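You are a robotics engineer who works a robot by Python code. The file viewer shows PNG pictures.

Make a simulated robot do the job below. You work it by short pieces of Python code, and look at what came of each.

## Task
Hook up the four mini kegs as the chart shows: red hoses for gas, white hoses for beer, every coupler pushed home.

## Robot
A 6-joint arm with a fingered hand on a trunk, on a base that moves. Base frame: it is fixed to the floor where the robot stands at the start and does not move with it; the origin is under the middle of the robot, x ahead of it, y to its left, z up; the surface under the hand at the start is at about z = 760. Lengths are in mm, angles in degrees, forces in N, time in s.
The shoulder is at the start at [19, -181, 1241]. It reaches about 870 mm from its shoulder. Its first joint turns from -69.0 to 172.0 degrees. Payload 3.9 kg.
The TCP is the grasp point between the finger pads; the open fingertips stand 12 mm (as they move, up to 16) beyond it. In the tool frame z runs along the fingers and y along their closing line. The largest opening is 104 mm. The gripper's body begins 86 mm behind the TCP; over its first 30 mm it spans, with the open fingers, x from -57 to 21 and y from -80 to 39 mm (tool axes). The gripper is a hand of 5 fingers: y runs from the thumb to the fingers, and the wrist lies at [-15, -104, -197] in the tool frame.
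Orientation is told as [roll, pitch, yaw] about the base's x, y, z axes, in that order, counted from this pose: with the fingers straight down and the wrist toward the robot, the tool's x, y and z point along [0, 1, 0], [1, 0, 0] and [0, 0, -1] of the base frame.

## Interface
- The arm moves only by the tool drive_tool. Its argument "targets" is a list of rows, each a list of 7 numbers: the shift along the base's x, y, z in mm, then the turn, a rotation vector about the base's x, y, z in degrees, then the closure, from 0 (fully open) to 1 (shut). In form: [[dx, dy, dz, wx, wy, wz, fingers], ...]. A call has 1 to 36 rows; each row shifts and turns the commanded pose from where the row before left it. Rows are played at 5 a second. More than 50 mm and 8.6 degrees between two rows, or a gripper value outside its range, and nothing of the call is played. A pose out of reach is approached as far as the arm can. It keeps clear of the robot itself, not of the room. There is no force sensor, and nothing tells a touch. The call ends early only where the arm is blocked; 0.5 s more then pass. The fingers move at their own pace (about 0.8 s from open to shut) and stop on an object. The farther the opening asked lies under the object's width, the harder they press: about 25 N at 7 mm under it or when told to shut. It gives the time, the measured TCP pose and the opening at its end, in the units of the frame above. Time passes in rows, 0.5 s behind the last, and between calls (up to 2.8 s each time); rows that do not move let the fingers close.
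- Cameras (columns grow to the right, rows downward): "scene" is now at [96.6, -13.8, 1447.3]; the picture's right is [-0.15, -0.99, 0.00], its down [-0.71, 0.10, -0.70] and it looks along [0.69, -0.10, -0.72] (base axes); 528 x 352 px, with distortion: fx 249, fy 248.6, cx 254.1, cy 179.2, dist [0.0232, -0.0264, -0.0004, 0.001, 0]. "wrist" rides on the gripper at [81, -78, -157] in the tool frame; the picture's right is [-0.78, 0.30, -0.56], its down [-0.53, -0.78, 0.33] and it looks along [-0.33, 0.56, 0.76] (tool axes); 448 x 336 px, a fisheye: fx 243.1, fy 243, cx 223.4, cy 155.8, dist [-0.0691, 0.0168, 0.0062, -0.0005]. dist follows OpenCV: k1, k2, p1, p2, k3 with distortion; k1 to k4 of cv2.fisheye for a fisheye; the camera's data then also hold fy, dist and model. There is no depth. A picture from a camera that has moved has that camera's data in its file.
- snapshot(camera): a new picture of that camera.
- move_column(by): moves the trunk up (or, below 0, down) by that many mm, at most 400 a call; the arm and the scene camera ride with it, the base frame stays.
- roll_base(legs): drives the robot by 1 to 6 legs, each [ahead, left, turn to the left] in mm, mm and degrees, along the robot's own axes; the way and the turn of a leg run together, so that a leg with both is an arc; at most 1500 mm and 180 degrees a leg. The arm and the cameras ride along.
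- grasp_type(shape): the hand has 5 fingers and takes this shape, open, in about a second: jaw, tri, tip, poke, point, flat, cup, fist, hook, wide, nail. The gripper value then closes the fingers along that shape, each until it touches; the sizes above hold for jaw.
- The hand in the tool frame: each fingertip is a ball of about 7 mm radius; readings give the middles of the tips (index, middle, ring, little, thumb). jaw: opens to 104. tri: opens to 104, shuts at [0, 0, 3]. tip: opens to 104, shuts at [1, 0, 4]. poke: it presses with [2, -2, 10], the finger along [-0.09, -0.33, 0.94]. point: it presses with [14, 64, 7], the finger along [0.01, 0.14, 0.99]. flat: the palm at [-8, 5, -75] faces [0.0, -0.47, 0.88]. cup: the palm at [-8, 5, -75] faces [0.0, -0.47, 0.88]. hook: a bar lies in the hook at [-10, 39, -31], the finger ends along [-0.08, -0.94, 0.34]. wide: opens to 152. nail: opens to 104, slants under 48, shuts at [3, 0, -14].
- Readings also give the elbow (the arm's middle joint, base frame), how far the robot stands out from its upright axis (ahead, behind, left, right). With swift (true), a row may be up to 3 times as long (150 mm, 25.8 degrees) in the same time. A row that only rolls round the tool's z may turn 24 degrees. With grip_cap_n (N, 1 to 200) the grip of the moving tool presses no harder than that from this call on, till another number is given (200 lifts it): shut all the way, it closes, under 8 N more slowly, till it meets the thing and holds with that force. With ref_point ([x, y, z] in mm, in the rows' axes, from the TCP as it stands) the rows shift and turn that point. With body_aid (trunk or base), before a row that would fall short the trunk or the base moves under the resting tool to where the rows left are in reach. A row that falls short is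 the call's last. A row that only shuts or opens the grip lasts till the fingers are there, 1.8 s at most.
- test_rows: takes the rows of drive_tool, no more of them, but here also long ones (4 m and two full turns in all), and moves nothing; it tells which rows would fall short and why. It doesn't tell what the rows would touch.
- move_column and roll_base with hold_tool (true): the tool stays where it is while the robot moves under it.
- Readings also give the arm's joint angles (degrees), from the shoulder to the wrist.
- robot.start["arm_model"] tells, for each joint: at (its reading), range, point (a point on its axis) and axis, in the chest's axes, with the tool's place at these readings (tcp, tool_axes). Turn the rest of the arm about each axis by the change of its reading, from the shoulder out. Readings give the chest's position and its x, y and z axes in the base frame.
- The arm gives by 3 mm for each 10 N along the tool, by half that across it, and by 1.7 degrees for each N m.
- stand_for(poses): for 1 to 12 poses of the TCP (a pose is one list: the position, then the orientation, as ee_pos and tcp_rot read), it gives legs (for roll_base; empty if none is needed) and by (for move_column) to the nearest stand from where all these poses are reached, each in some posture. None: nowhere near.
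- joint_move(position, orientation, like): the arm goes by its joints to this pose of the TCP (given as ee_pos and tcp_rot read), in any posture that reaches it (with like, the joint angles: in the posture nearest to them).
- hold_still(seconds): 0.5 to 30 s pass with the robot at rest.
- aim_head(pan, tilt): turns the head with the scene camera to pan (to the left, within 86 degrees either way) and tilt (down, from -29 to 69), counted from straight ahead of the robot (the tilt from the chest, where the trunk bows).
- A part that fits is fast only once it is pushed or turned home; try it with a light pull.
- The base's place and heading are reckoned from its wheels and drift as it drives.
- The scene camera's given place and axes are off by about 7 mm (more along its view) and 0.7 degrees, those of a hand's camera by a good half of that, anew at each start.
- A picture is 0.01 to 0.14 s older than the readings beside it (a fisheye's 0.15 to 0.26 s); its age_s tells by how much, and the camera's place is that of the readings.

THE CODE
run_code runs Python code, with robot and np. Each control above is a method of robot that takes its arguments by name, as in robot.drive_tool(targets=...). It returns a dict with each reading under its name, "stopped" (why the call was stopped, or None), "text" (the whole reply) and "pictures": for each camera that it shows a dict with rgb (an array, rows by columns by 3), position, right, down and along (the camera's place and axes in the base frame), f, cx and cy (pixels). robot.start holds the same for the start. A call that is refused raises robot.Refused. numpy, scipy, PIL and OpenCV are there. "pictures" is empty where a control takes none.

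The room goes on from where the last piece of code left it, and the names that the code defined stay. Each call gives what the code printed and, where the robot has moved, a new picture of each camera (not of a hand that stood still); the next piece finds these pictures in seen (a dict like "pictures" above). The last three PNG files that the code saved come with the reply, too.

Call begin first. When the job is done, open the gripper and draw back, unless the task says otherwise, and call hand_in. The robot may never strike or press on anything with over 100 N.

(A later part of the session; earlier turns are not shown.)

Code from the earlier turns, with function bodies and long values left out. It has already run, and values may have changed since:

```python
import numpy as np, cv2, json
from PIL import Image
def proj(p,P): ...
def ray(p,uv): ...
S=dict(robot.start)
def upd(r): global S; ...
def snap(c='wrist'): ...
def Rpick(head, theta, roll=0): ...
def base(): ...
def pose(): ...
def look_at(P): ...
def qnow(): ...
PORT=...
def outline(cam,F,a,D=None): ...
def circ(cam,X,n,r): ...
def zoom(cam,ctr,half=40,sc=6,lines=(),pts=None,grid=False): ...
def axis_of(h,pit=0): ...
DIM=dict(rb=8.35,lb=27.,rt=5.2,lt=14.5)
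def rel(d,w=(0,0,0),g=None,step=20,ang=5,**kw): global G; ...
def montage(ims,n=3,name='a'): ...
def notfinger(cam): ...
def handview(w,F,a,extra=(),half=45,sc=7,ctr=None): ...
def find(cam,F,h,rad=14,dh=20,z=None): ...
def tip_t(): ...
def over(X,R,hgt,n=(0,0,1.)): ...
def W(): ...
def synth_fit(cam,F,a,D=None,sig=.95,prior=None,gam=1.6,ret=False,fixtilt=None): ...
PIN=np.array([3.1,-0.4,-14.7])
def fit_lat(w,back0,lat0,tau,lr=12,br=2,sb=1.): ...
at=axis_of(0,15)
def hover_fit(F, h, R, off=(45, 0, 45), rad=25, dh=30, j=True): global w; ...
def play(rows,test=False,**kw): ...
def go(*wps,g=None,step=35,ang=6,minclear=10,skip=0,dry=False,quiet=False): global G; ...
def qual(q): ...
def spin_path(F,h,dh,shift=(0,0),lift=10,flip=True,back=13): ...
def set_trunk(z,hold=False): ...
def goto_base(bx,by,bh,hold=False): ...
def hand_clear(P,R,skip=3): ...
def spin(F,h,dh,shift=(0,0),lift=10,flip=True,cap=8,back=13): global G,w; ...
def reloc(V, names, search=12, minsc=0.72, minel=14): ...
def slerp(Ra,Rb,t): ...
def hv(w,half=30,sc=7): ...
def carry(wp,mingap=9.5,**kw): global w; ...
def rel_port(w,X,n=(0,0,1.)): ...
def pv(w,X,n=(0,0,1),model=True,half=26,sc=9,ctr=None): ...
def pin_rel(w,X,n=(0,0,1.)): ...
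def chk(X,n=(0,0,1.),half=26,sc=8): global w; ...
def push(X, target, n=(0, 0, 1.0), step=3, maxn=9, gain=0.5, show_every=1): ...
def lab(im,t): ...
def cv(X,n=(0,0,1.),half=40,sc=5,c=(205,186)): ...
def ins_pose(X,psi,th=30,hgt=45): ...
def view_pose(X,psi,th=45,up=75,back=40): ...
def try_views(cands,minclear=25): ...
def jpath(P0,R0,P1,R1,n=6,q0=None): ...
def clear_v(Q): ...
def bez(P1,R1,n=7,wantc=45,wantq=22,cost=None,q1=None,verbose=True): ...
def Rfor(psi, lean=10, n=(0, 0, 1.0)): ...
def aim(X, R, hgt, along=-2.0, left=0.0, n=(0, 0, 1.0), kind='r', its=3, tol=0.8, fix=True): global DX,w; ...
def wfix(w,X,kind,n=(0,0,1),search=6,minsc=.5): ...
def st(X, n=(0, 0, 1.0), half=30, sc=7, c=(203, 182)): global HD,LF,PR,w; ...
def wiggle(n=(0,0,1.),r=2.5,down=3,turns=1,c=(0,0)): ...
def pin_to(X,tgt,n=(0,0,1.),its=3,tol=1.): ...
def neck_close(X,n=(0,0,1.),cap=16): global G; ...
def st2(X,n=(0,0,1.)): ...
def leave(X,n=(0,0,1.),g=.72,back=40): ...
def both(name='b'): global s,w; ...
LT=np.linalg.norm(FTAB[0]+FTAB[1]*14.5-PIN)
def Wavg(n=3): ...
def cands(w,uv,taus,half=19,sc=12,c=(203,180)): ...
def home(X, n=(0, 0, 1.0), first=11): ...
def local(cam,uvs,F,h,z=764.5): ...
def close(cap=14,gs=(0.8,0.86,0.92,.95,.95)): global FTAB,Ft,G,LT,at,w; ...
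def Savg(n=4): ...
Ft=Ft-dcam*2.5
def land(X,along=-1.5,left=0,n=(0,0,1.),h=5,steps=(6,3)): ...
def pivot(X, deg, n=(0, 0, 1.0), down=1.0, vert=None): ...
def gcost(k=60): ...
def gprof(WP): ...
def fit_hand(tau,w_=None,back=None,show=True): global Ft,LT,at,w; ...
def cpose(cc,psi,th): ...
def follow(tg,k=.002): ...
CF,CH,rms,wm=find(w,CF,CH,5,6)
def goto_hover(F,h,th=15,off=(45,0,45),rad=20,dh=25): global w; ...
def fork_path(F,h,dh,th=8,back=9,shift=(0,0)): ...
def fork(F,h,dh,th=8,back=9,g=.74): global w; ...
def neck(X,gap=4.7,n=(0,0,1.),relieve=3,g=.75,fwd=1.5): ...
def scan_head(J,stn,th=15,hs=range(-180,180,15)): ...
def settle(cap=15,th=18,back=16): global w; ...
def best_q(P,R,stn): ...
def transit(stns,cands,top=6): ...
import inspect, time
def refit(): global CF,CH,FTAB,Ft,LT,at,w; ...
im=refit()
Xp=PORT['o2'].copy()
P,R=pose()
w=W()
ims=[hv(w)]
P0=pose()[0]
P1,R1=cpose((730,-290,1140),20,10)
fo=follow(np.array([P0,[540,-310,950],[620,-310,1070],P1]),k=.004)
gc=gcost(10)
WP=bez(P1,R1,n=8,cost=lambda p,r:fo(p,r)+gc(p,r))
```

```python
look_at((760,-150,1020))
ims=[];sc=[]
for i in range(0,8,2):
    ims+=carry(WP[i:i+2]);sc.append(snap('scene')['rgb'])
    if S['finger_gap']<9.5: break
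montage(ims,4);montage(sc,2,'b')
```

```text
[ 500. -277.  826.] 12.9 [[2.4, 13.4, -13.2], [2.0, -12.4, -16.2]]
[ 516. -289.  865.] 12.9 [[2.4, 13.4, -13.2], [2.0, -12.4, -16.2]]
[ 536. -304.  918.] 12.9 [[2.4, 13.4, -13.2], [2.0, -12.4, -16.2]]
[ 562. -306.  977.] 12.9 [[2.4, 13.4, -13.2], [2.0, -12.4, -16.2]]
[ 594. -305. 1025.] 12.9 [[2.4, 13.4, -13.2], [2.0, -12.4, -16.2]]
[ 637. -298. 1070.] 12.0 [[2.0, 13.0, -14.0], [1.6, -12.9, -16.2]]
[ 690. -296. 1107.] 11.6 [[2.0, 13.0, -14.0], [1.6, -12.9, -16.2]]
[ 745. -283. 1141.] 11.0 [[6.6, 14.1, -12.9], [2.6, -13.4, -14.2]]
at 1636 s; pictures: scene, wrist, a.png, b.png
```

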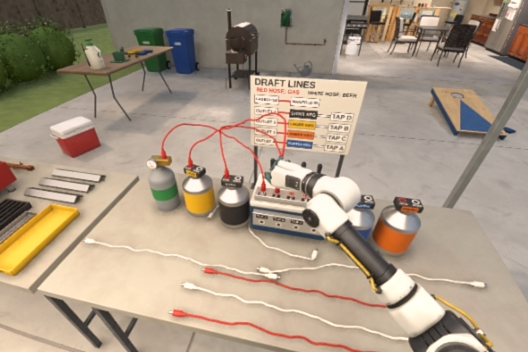

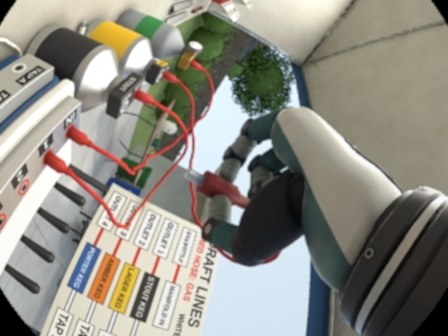

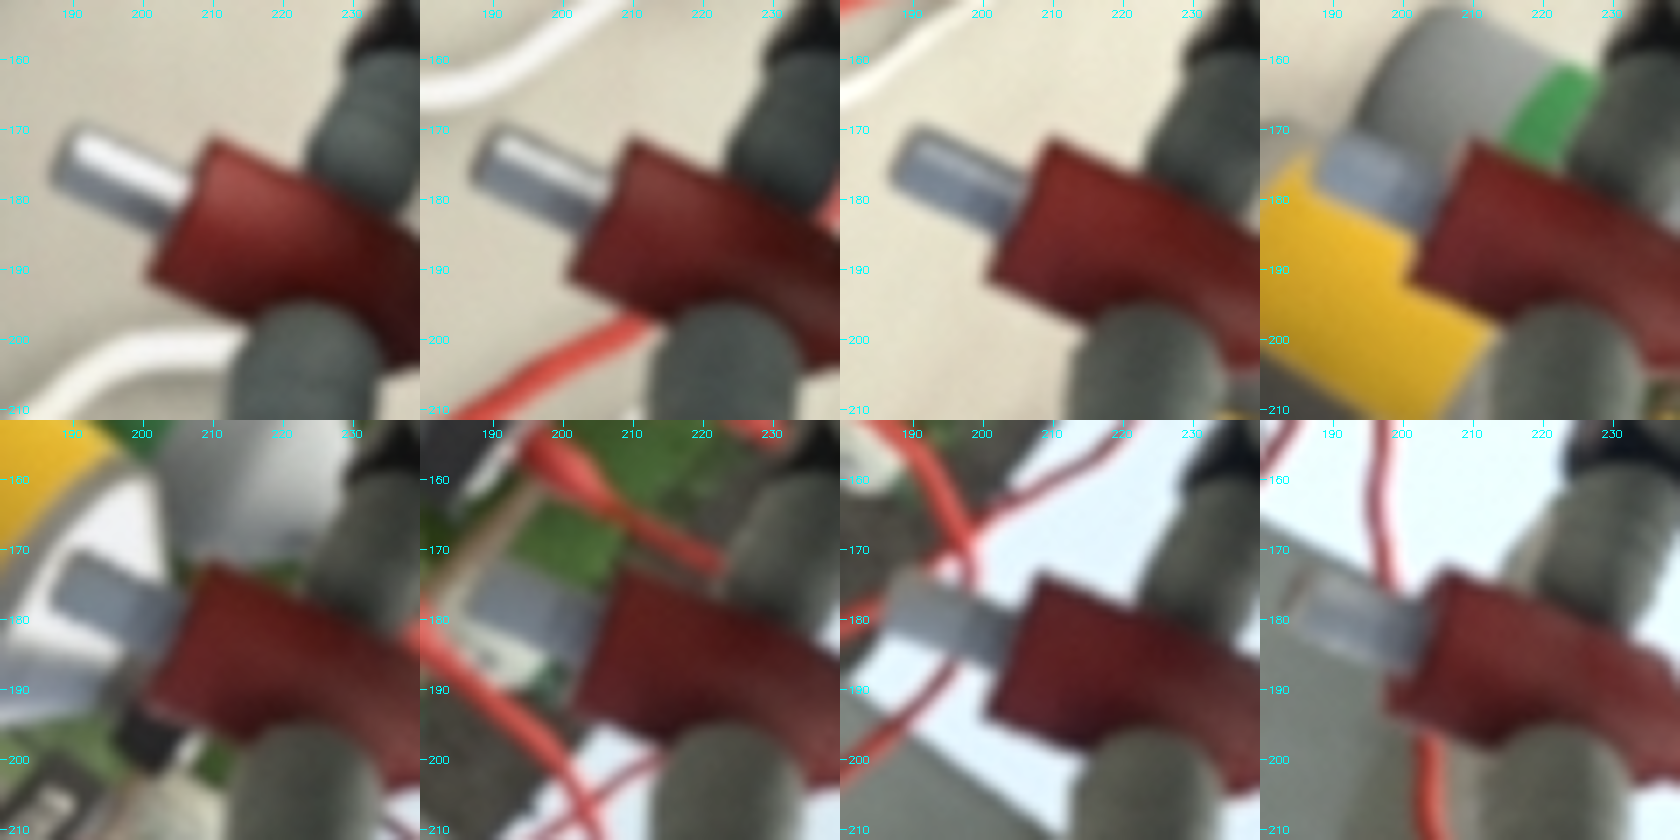

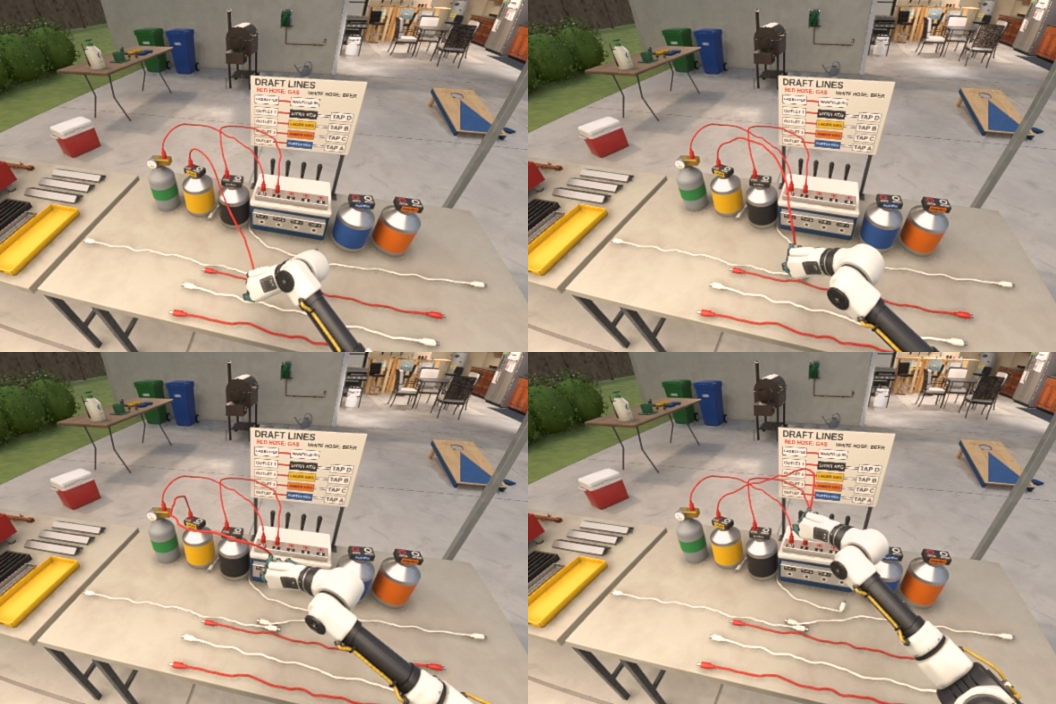

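```python
s=Savg(4);w=Wavg(3)
a=zoom(s,(250,165),75,6);b=zoom(s,proj(s,w['P']+w['R']@PIN)[0],25,18)
montage([a,b],2,'b')
ims=fit_hand(0,w,back=17);montage(ims,2)
```

```text
fit back,lat,off [19.8 -3.4 -0.6] n 14 rms 0.19 yaw 9.3 pitch 23.7 tip px [184.4 170.6]
at 1637 s; pictures: scene, wrist, b.png, a.png
```

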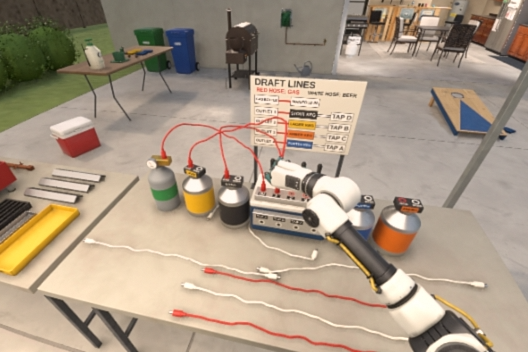

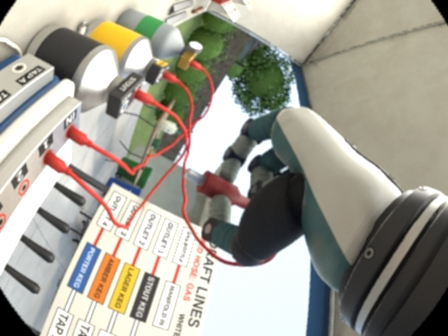

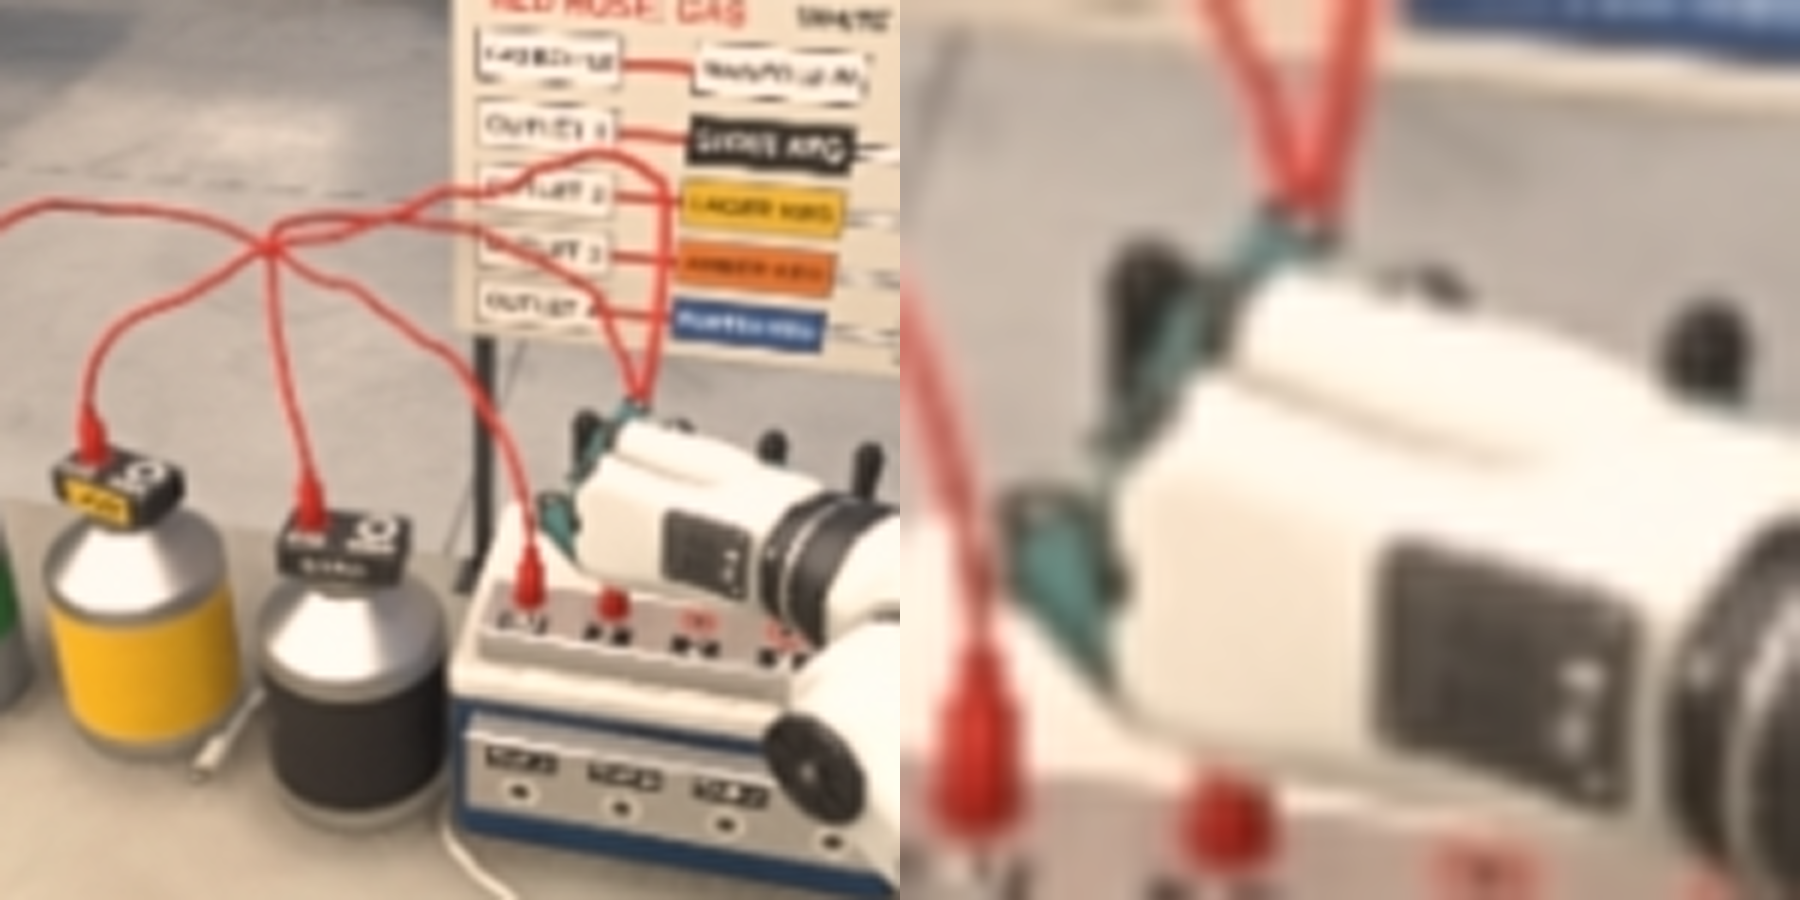

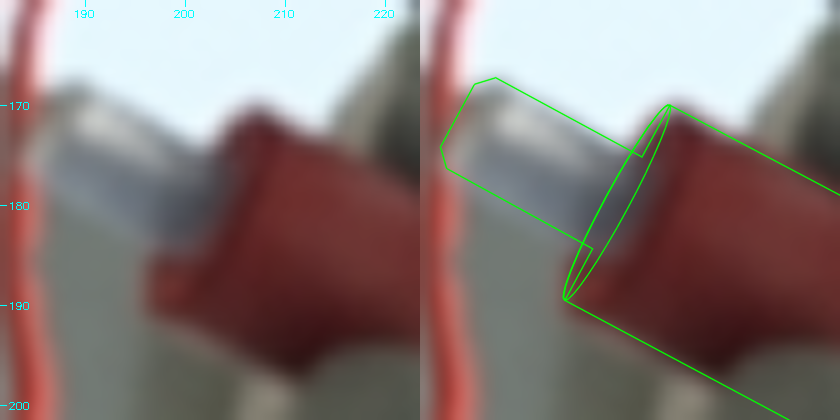

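```python
ims=[hv(W())]
for cd in [((745,-295,1135),20,-5),((775,-305,1115),20,-5),((810,-310,1085),20,3)]:
    go(cpose(*cd),step=14,ang=4,quiet=True);w=W();ims.append(hv(w));print(S['finger_gap'],S['fingertips'][0],S['fingertips'][4],qnow().round())
montage(ims,4)
```

```text
11.0 [6.2, 13.1, -13.7] [3.6, -12.7, -15.5] [   4.   40.    0.  105.   49.  -11. -100.]
11.7 [6.2, 13.1, -13.7] [5.3, -13.2, -14.5] [   7.   44.    0.   98.   75.  -10. -123.]
11.7 [6.2, 13.1, -13.7] [5.3, -13.2, -14.5] [  13.   43.    0.   89.   84.  -19. -128.]
at 1644 s; pictures: scene, wrist, a.png
```

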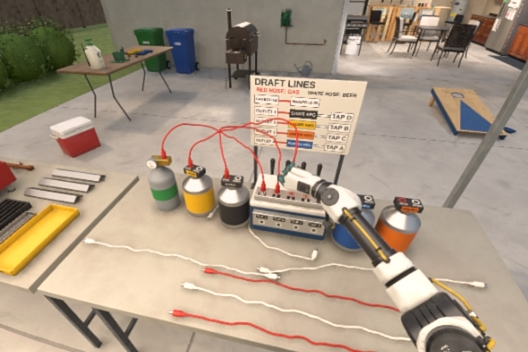

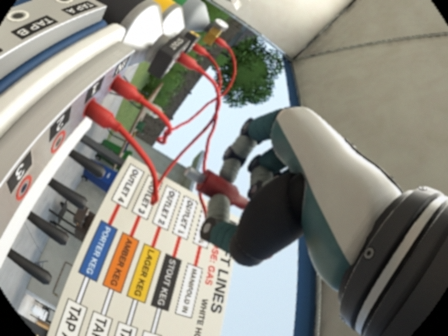

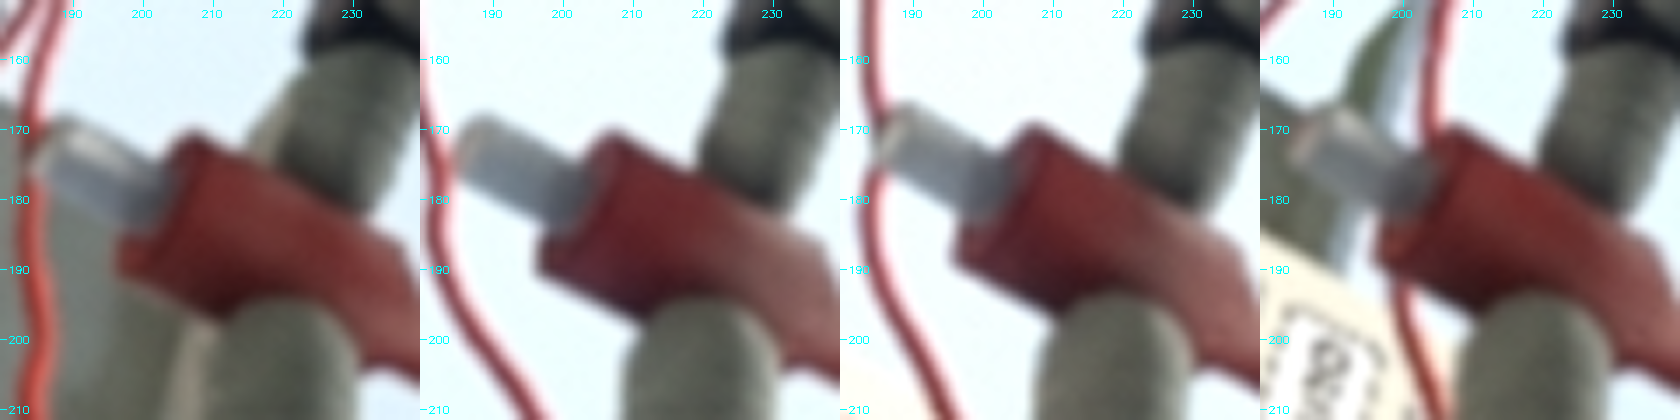

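```python
s=Savg(4);w=Wavg(4)
b=zoom(s,proj(s,w['P']+w['R']@PIN)[0]+[0,-8],30,14,(),None,True)
a=zoom(s,(250,165),70,6)
montage([a,b],2,'b')
def pinch_now():
    t=np.array(S['fingertips']);return (t[0]+t[4])/2
print(pinch_now())
def fit_free(w,F0,a0,fixback=None):
    # free fit of lateral position and both angles with the depth tied to the pinch
    m=notfinger(w);pin=pinch_now()
    def toT(x):
        a=np.array([np.cos(x[0])*np.cos(x[1]),np.cos(x[0])*np.sin(x[1]),np.sin(x[0])])
        l=np.cross([0,0,1.],a);l/=np.linalg.norm(l)
        return pin+a*x[2]+l*x[3],a
    return toT
ims=[]
for tau in (10,16,22,28):
    r=fit_lat(w,19,0.,tau,lr=21,br=3,sb=3.);F_,a_=r[:2]
    print(tau,r[2].round(1),round(r[3]),round(r[4],2),'yaw',np.degrees(np.arctan2(a_[1],a_[0])).round(1),'pitch',np.degrees(np.arcsin(a_[2])).round(1))
    Fw=w['P']+w['R']@F_;aw=w['R']@a_
    ims.append(zoom(w,(207,181),27,8,list(outline(w,Fw,aw))+[circ(w,Fw,aw,8.3),circ(w,Fw,aw,3.9)]))
ims.append(zoom(w,(207,181),27,8,(),None,True))
montage(ims,3)
```

```text
[  5.75  -0.05 -14.1 ]
10 [21.4 -7.4  0.8] 13 0.35 yaw 0.7 pitch 16.7
16 [20.8 -6.4  0.4] 12 0.3 yaw -1.2 pitch 10.9
22 [20.6 -6.1  0.4] 12 0.29 yaw -3.6 pitch 5.4
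28 [20.8 -7.6  0.7] 13 0.39 yaw -7.4 pitch 0.5
at 1645 s; pictures: scene, wrist, b.png, a.png
```

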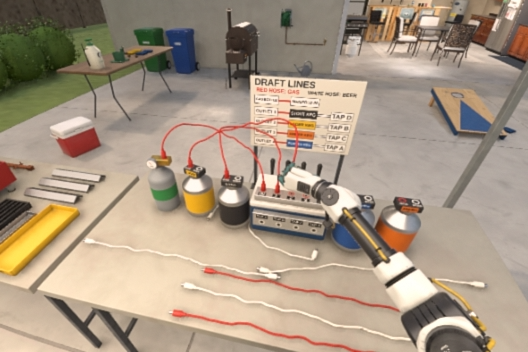

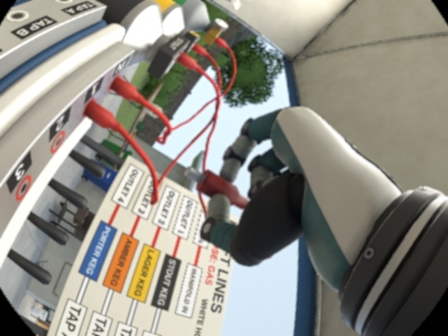

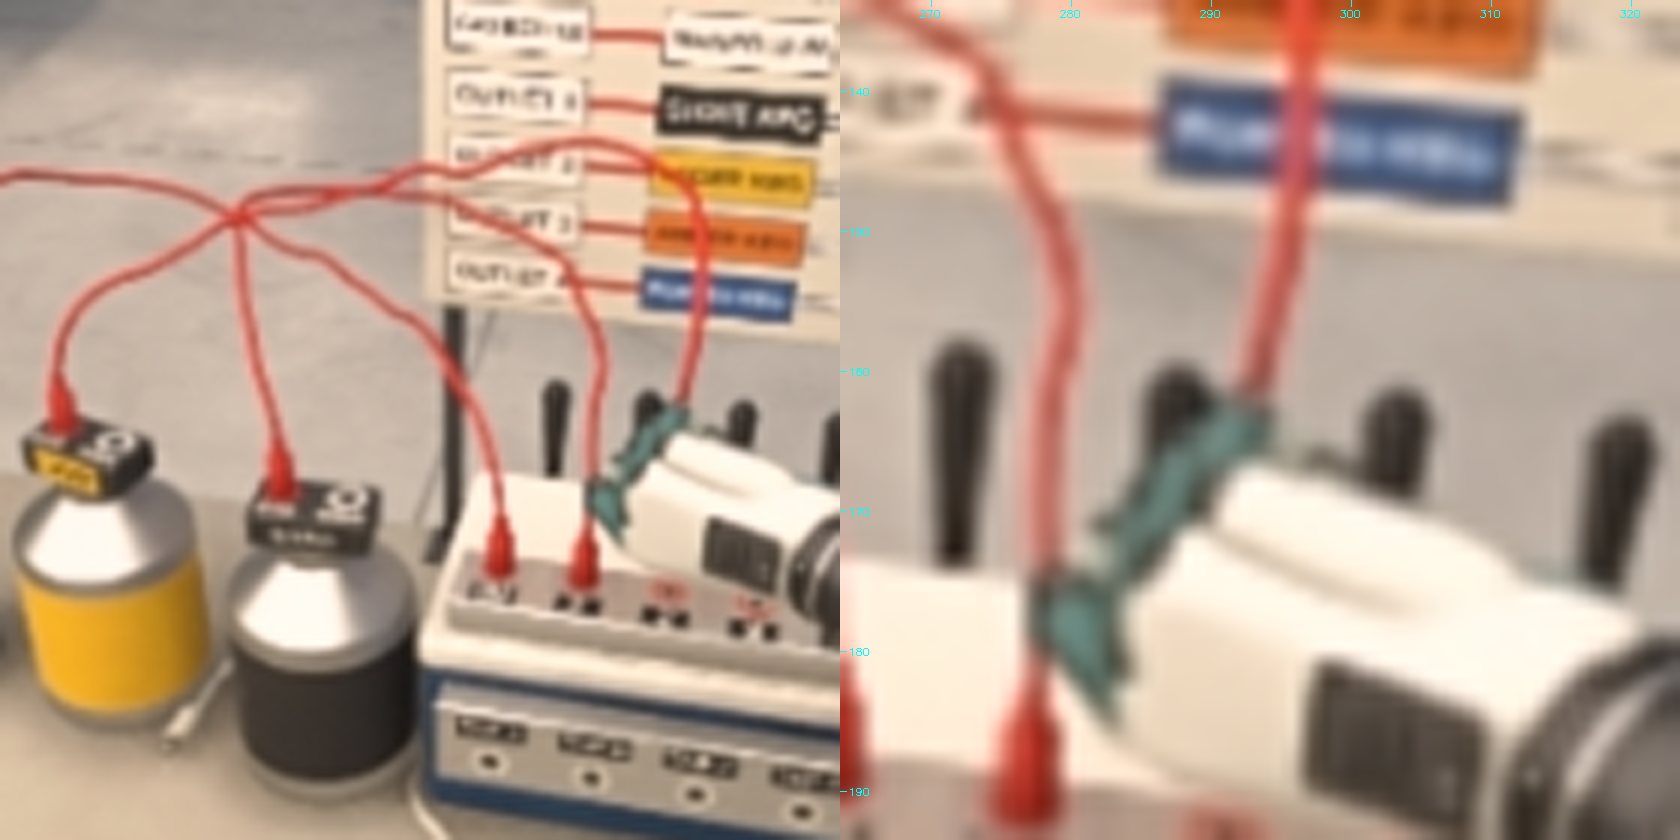

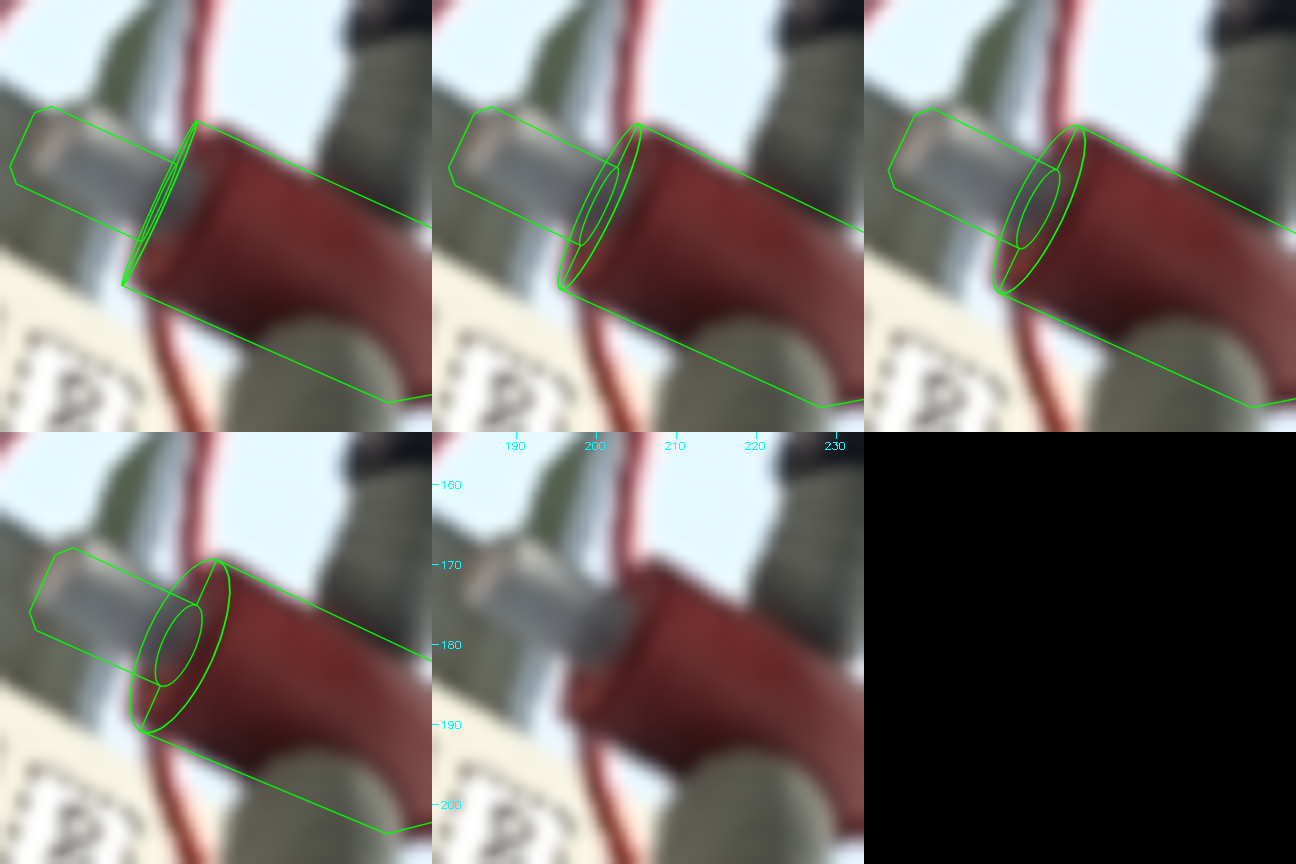

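```python
def tie(w,Fw,aw):
    # slide the pose along the viewing ray until the axis lies midway between the fingertips
    pin=(np.array(w['tips'][0])+np.array(w['tips'][4]))/2;pin[1]-=.4
    F_=w['R'].T@(Fw-w['P']);a_=w['R'].T@aw;c=w['R'].T@(w['position']-w['P']);d=(F_-c)/np.linalg.norm(F_-c)
    for i in range(4):
        q=F_+a_*((pin-F_)@a_);F_=F_-d*(q[1]-pin[1])/(d-a_*(d@a_))[1]
    q=F_+a_*((pin-F_)@a_);return F_,a_,q-pin,(F_-pin)@a_
def man_pose(w,uvF,uvT,tilt):
    d=ray(w,uvF)[0];d2=ray(w,uvT)[0];e=d2-d*(d2@d);e/=np.linalg.norm(e);t=np.radians(tilt)
    aw=e*np.cos(t)-d*np.sin(t);F_,a_,off,bk=tie(w,w['position']+d*172,aw);return w['P']+w['R']@F_,aw
def descr(w,F_,a_,off=None,bk=None):
    print('   Ft',F_.round(1),'yaw %.1f pitch %.1f'%(np.degrees(np.arctan2(a_[1],a_[0])),np.degrees(np.arcsin(a_[2]))),'tip',(F_+a_*14.5).round(1),'off',None if off is None else off.round(1),'back',None if bk is None else round(bk,1))
def ov(w,Fw,aw,half=27,sc=8): return zoom(w,(207,181),half,sc,list(outline(w,Fw,aw))+[circ(w,Fw,aw,DIM['rb'])])
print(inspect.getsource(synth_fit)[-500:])
ims=[]
for t0 in (10,20,28):
    Fw,aw=man_pose(w,(202,179.5),(188,170.5),t0);r=synth_fit(w,Fw,aw,ret=True);print([x if np.size(x)<4 else '..' for x in r[2:]])
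    q=tie(w,r[0],r[1]);descr(w,*q);ims.append(ov(w,w['P']+w['R']@q[0],r[1]))
montage(ims,3);Image.fromarray(r[-1]).save('b.png')
```

```text
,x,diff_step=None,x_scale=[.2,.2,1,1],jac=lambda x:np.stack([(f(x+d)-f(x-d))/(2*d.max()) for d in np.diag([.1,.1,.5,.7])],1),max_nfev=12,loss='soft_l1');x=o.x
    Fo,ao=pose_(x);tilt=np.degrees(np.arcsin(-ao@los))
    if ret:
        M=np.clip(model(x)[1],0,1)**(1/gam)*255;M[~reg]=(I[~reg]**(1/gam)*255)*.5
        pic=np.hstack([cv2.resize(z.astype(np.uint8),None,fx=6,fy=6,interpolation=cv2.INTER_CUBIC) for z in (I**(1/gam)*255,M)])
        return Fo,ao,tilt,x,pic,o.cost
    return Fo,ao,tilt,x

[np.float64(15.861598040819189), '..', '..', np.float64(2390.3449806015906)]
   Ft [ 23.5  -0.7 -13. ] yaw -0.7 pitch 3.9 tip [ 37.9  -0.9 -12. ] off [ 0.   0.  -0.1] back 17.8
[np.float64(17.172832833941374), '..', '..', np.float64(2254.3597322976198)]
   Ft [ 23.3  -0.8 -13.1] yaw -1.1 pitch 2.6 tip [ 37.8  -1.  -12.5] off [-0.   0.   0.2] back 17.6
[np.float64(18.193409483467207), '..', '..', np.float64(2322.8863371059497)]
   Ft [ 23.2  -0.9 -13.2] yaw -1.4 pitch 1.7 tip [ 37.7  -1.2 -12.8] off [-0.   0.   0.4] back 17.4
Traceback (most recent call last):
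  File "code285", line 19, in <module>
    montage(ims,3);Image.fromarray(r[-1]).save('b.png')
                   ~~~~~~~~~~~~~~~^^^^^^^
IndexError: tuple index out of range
at 1645 s; pictures: a.png
```

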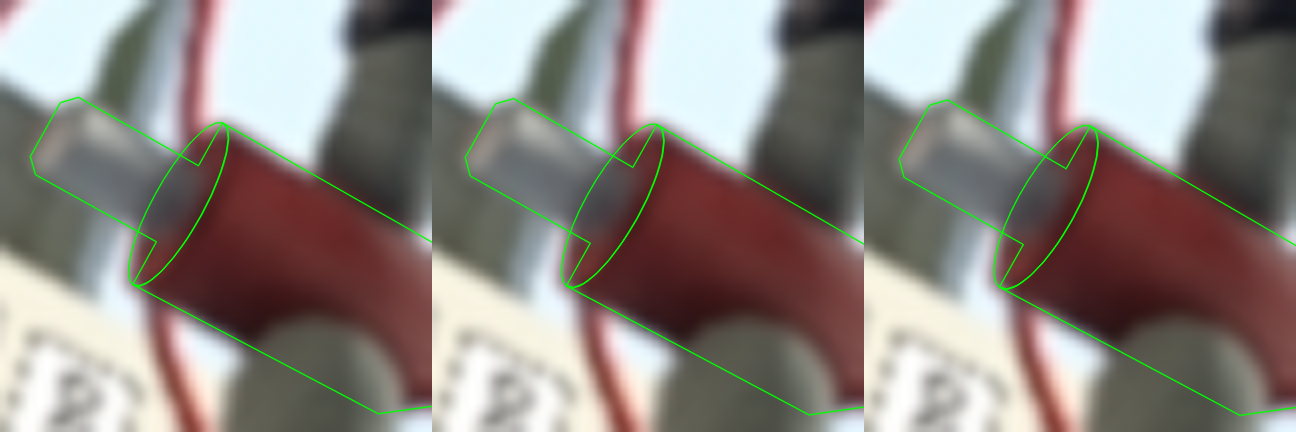

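```python
def inhand_fit(w_=None,tilt=None,uv=None,store=True,n=3):
    global w,Ft,at,PIN,LT
    w=Wavg(n) if w_ is None else w_
    if uv is None:
        Fw=w['P']+w['R']@Ft;aw=w['R']@at
    else: Fw,aw=man_pose(w,uv[0],uv[1],tilt)
    for i in range(2):
        r=synth_fit(w,Fw,aw);q=tie(w,r[0],r[1]);Fw=w['P']+w['R']@q[0];aw=r[1]
    print('   tilt %.1f'%r[2],end='');descr(w,*q)
    if store:
        Ft,at=q[:2];PIN=Ft-at*q[3];LT=q[3]+14.5
    return ov(w,Fw,aw)
PIN0=PIN.copy()
im=inhand_fit(w,18,((202,179.5),(188,170.5)))
b=tuple(base())
for z in (1140,1180,1220,1260,1300,1338):
    print(z,[(psi,th,round(best_q(*cpose(Xp+[0,0,30],psi,th),b+(z,))[0])) for psi in (5,12,20) for th in (3,10,25)],round(best_q(*pose(),b+(z,))[0]))
```

```text
tilt 18.3   Ft [ 23.4  -1.  -13.5] yaw -1.9 pitch 1.7 tip [ 37.9  -1.5 -13.1] off [-0.  0.  0.] back 17.6
1140 [(5, 3, 25), (5, 10, 34), (5, 25, 44), (12, 3, 25), (12, 10, 33), (12, 25, 41), (20, 3, 27), (20, 10, 35), (20, 25, 38)] 26
1180 [(5, 3, 20), (5, 10, 29), (5, 25, 46), (12, 3, 22), (12, 10, 29), (12, 25, 43), (20, 3, 27), (20, 10, 33), (20, 25, 40)] 26
1220 [(5, 3, 16), (5, 10, 24), (5, 25, 41), (12, 3, 19), (12, 10, 26), (12, 25, 43), (20, 3, 27), (20, 10, 32), (20, 25, 43)] 24
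1260 [(5, 3, 13), (5, 10, 20), (5, 25, 36), (12, 3, 18), (12, 10, 24), (12, 25, 39), (20, 3, 19), (20, 10, 32), (20, 25, 45)] 22
1300 [(5, 3, 11), (5, 10, 16), (5, 25, 31), (12, 3, 16), (12, 10, 23), (12, 25, 36), (20, 3, -99), (20, 10, 23), (20, 25, 37)] 21
1338 [(5, 3, -99), (5, 10, 14), (5, 25, 27), (12, 3, -99), (12, 10, 21), (12, 25, 33), (20, 3, 8), (20, 10, 5), (20, 25, 25)] 20
at 1645 s; pictures: none, as the robot has not moved
```

```python
set_trunk(1210,hold=True);upd(robot.hold_still(seconds=1));look_at(Xp+[0,50,50])
ims=[inhand_fit()]
R=Rfor(20,2);go((over(Xp,R,75),R),step=12,ang=4,quiet=True)
ims.append(inhand_fit());print(S['finger_gap'],qnow().round())
w2=wfix(w,Xp,'r');DX=w2['P']-w['P']
w2=wfix(w,PORT['o3'],'r')
montage(ims,2)
```

```text
trunk 1209.2 None []
   tilt 17.8   Ft [ 23.2  -0.7 -13. ] yaw -0.8 pitch 1.8 tip [ 37.7  -0.9 -12.6] off [-0.   0.   0.5] back 17.5
   tilt 8.2   Ft [21.4  3.6 -9.9] yaw 12.3 pitch 5.6 tip [35.5  6.7 -8.5] off [-0.3  0.   2.7] back 17.3
11.7 [  29.   48.    0.   85.   78.  -30. -117.]
   wrist ring [ 94.3 114.3] 0.79 [ 0.7 -0.5  0.3]
   wrist ring [ 50.  170.1] 0.89 [ 0.6 -0.5  0.8]
at 1652 s; pictures: scene, wrist, a.png
```

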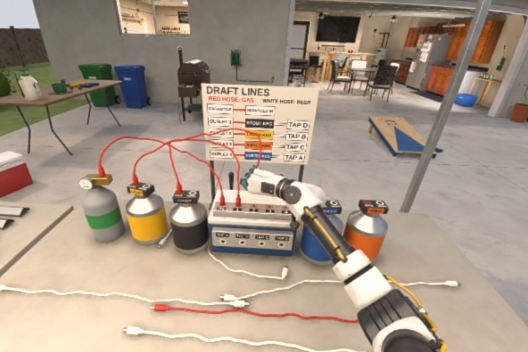

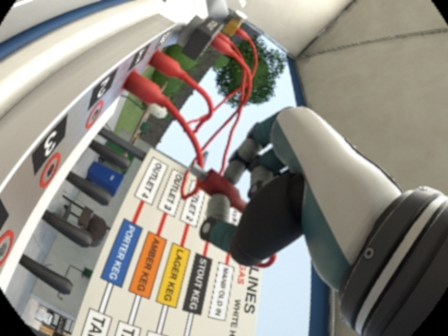

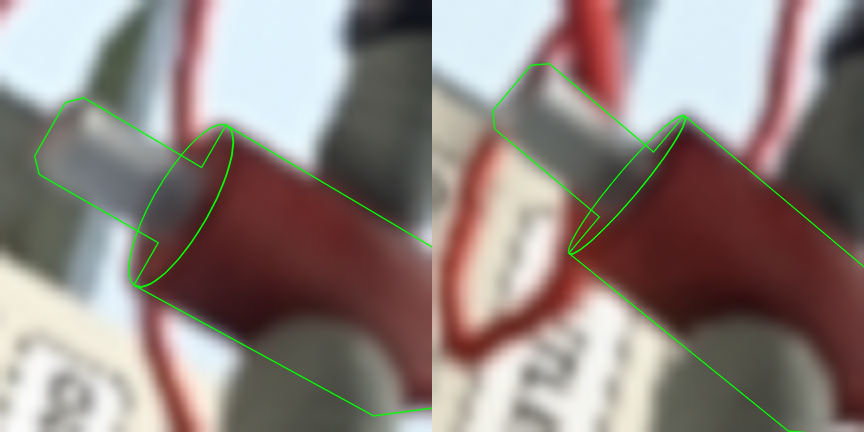

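```python
s=Savg(3);ims=[inhand_fit()];print(S['finger_gap'],S['fingertips'][0],S['fingertips'][4])
upd(robot.hold_still(seconds=2));ims.append(inhand_fit());ims.append(zoom(w,(207,181),27,8,(),None,True))
montage(ims,3);montage([zoom(s,(200,170),100,6)],1,'b')
```

```text
tilt 7.5   Ft [21.4  3.2 -9.6] yaw 10.5 pitch 7.3 tip [35.5  5.8 -7.8] off [-0.4  0.   2.7] back 18.3
11.7 [3.3, 13.2, -14.1] [4.4, -12.6, -15.2]
   tilt 0.5   Ft [20.5  1.3 -7.8] yaw 5.4 pitch 18.3 tip [34.2  2.6 -3.3] off [-0.1 -0.   0.4] back 18.2
at 1656 s; pictures: scene, wrist, a.png, b.png
```

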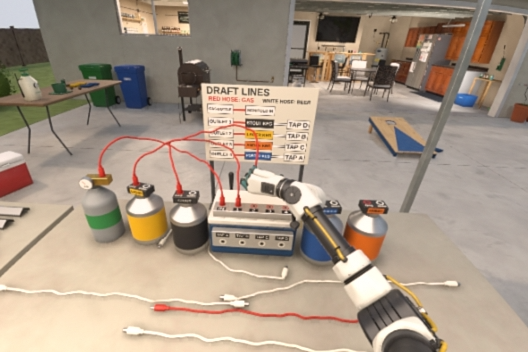

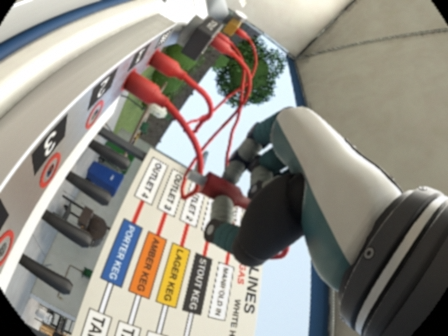

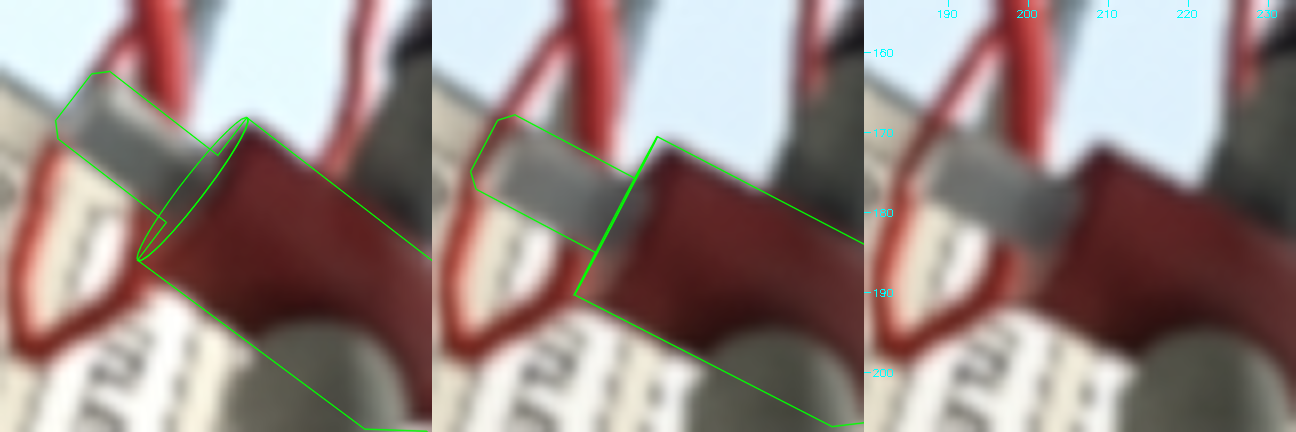

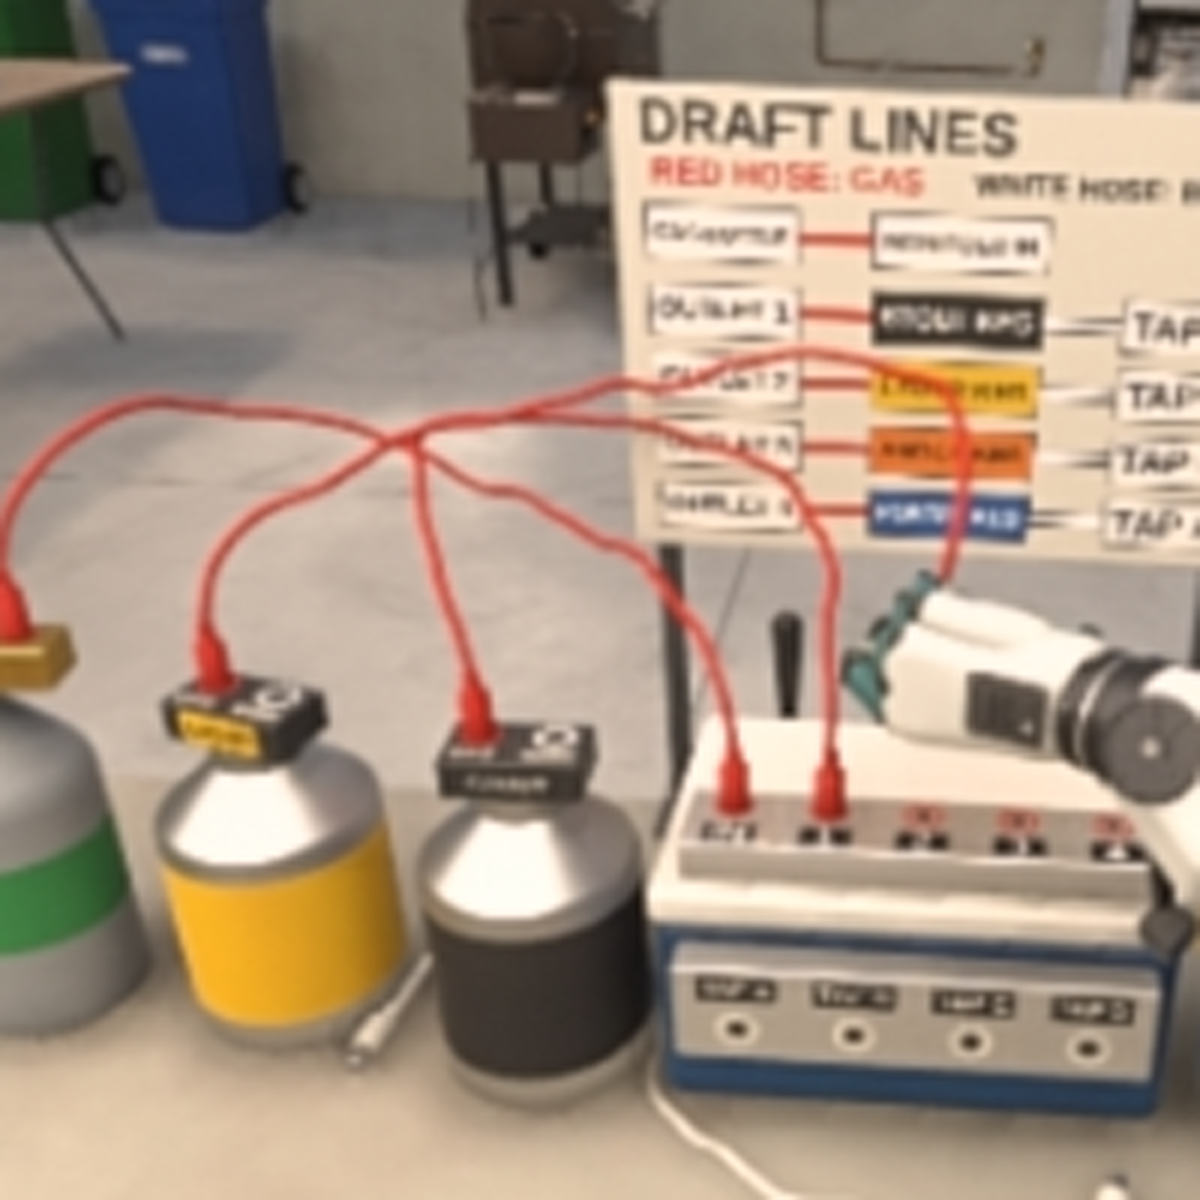

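```python
ims=[]
for i in range(3):
    upd(robot.hold_still(seconds=2));ims.append(inhand_fit());print(S['finger_gap'],S['fingertips'][0],S['fingertips'][4])
ims.append(zoom(w,(207,181),27,8,(),None,True))
montage(ims,4)
```

```text
tilt 0.9   Ft [20.5  1.1 -8.1] yaw 4.8 pitch 18.2 tip [34.2  2.3 -3.6] off [-0.1  0.   0.2] back 18.1
11.3 [4.0, 13.4, -13.2] [2.9, -13.2, -14.8]
   tilt 0.9   Ft [20.4  1.2 -8. ] yaw 4.9 pitch 18.2 tip [34.1  2.3 -3.5] off [-0.1 -0.   0.4] back 18.0
11.3 [4.0, 13.4, -13.2] [2.9, -13.2, -14.8]
   tilt 0.9   Ft [20.4  1.2 -8. ] yaw 4.9 pitch 18.2 tip [34.1  2.3 -3.5] off [-0.1  0.   0.3] back 18.0
11.3 [4.0, 13.4, -13.2] [2.9, -13.2, -14.8]
at 1663 s; pictures: scene, wrist, a.png
```

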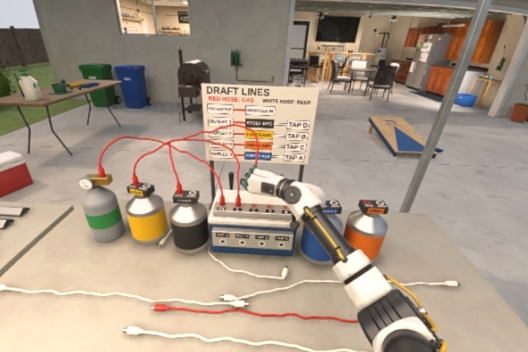

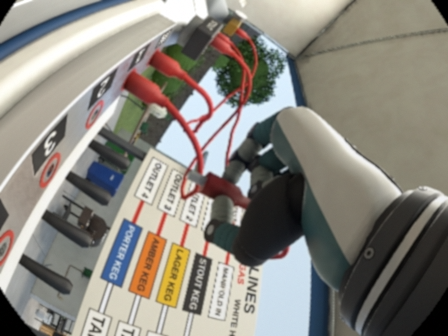

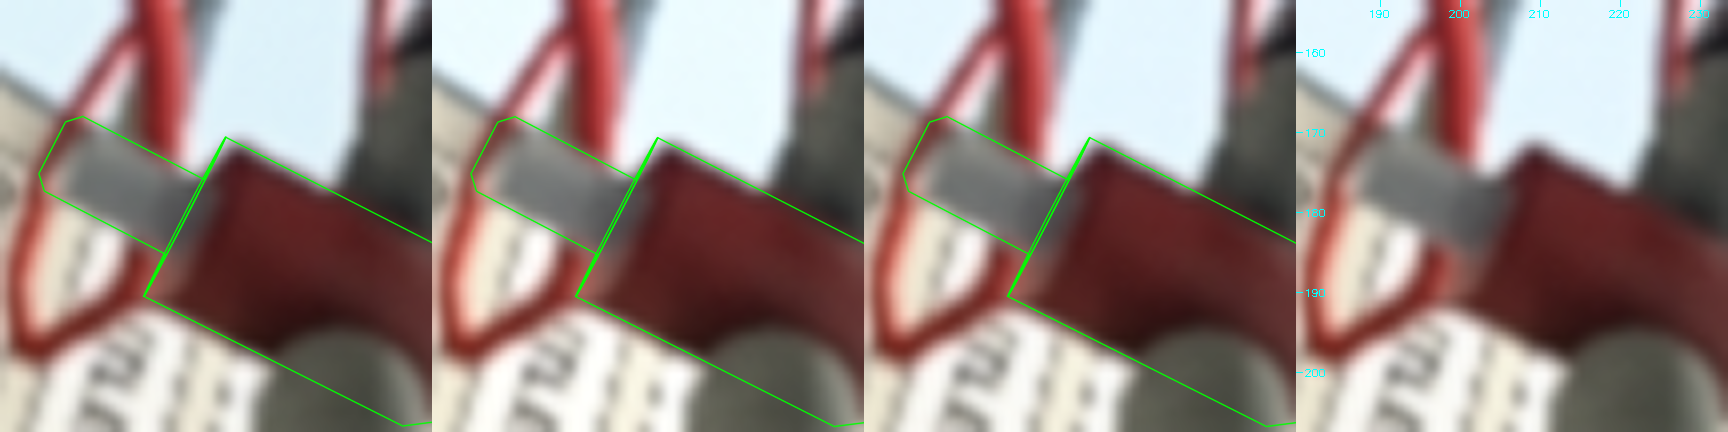

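```python
ims=[inhand_fit(w,2,((205.5,181.7),(188.5,175)))]
R=Rfor(20,-4);go((over(Xp,R,32)-DX,R),step=10,ang=3,quiet=True);upd(robot.hold_still(seconds=2))
ims.append(inhand_fit());ims.append(zoom(w,(207,181),27,8,(),None,True));print(S['finger_gap'],qnow().round())
w2=wfix(w,Xp,'r');w2=wfix(w,PORT['o3'],'r');rel_port(w,Xp)
montage(ims,3)
```

```text
tilt 3.0   Ft [20.3  1.  -8.2] yaw 4.3 pitch 16.4 tip [34.2  2.1 -4.1] off [-0.2  0.   0.8] back 17.9
   tilt 10.3   Ft [ 19.8  -1.  -10.6] yaw -1.6 pitch 11.4 tip [34.  -1.4 -7.7] off [-0.2  0.   1.1] back 18.0
11.0 [  30.   45.    0.   83.   71.  -38. -112.]
   wrist ring [146.4 151.2] 0.0 [ 1.6 -1.3  1. ]
   wrist ring [108.6 205.6] 0.0 [ 1.  -1.3  1. ]
tip: along -3.5 left 2.0 height 32.9 | lean along -3 left -5 | pinch along -1.7 left 4.6 height 65.3
at 1667 s; pictures: scene, wrist, a.png
```

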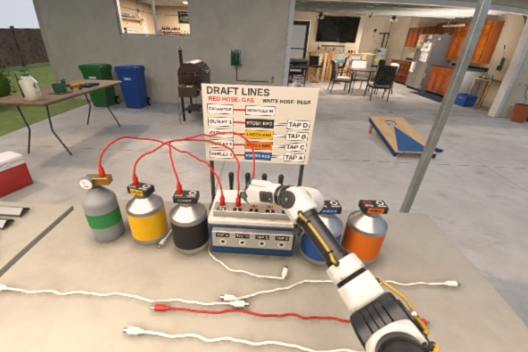

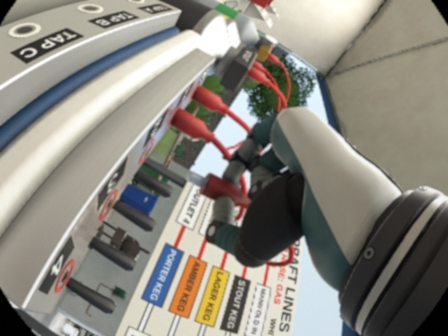

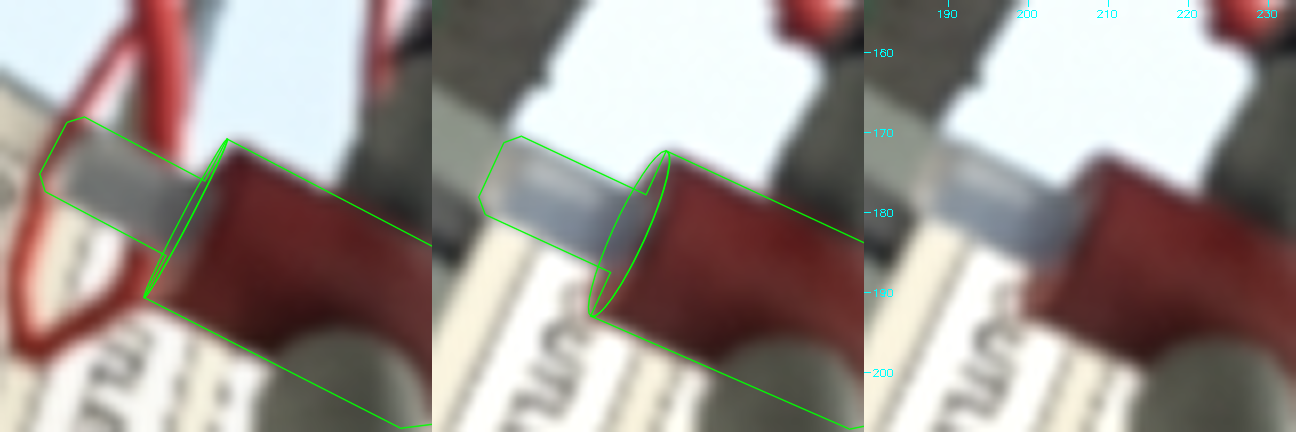

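```python
R=Rfor(20,-1)
ims=[aim(Xp,R,14,along=0,fix=False,its=1)];ims2=[inhand_fit()]
ims.append(aim(Xp,pose()[1],5,along=0,fix=False,its=2));ims2.append(inhand_fit());ims2.append(zoom(w,(207,181),27,8,(),None,True))
ims.append(pv(w,Xp,model=False,sc=8))
st(Xp);montage(ims,3);montage(ims2,3,'b')
```

```text
tip err fwd 3.6 left 0.5 up -19.2
   tip err fwd -1.3 left -1.6 up 0.4
   tilt 14.0   Ft [ 20.1  -1.3 -11.1] yaw -2.4 pitch 7.7 tip [34.4 -1.9 -9.2] off [-0.2  0.   1.7] back 18.1
   tip err fwd 0.2 left -1.1 up -8.4
   tip err fwd 0.7 left -0.4 up 0.5
   tilt 12.1   Ft [ 19.9  -1.2 -11.1] yaw -2.2 pitch 9.7 tip [34.1 -1.7 -8.6] off [-0.2  0.   1.1] back 18.0
pinch fwd,left,up [ 0.4  1.  37.3] | model tip [-0.1  0.6  4.8] gap 11.0 idx [2.7, 13.2, -14.0] th [2.0, -13.4, -16.5]
at 1673 s; pictures: scene, wrist, a.png, b.png
```

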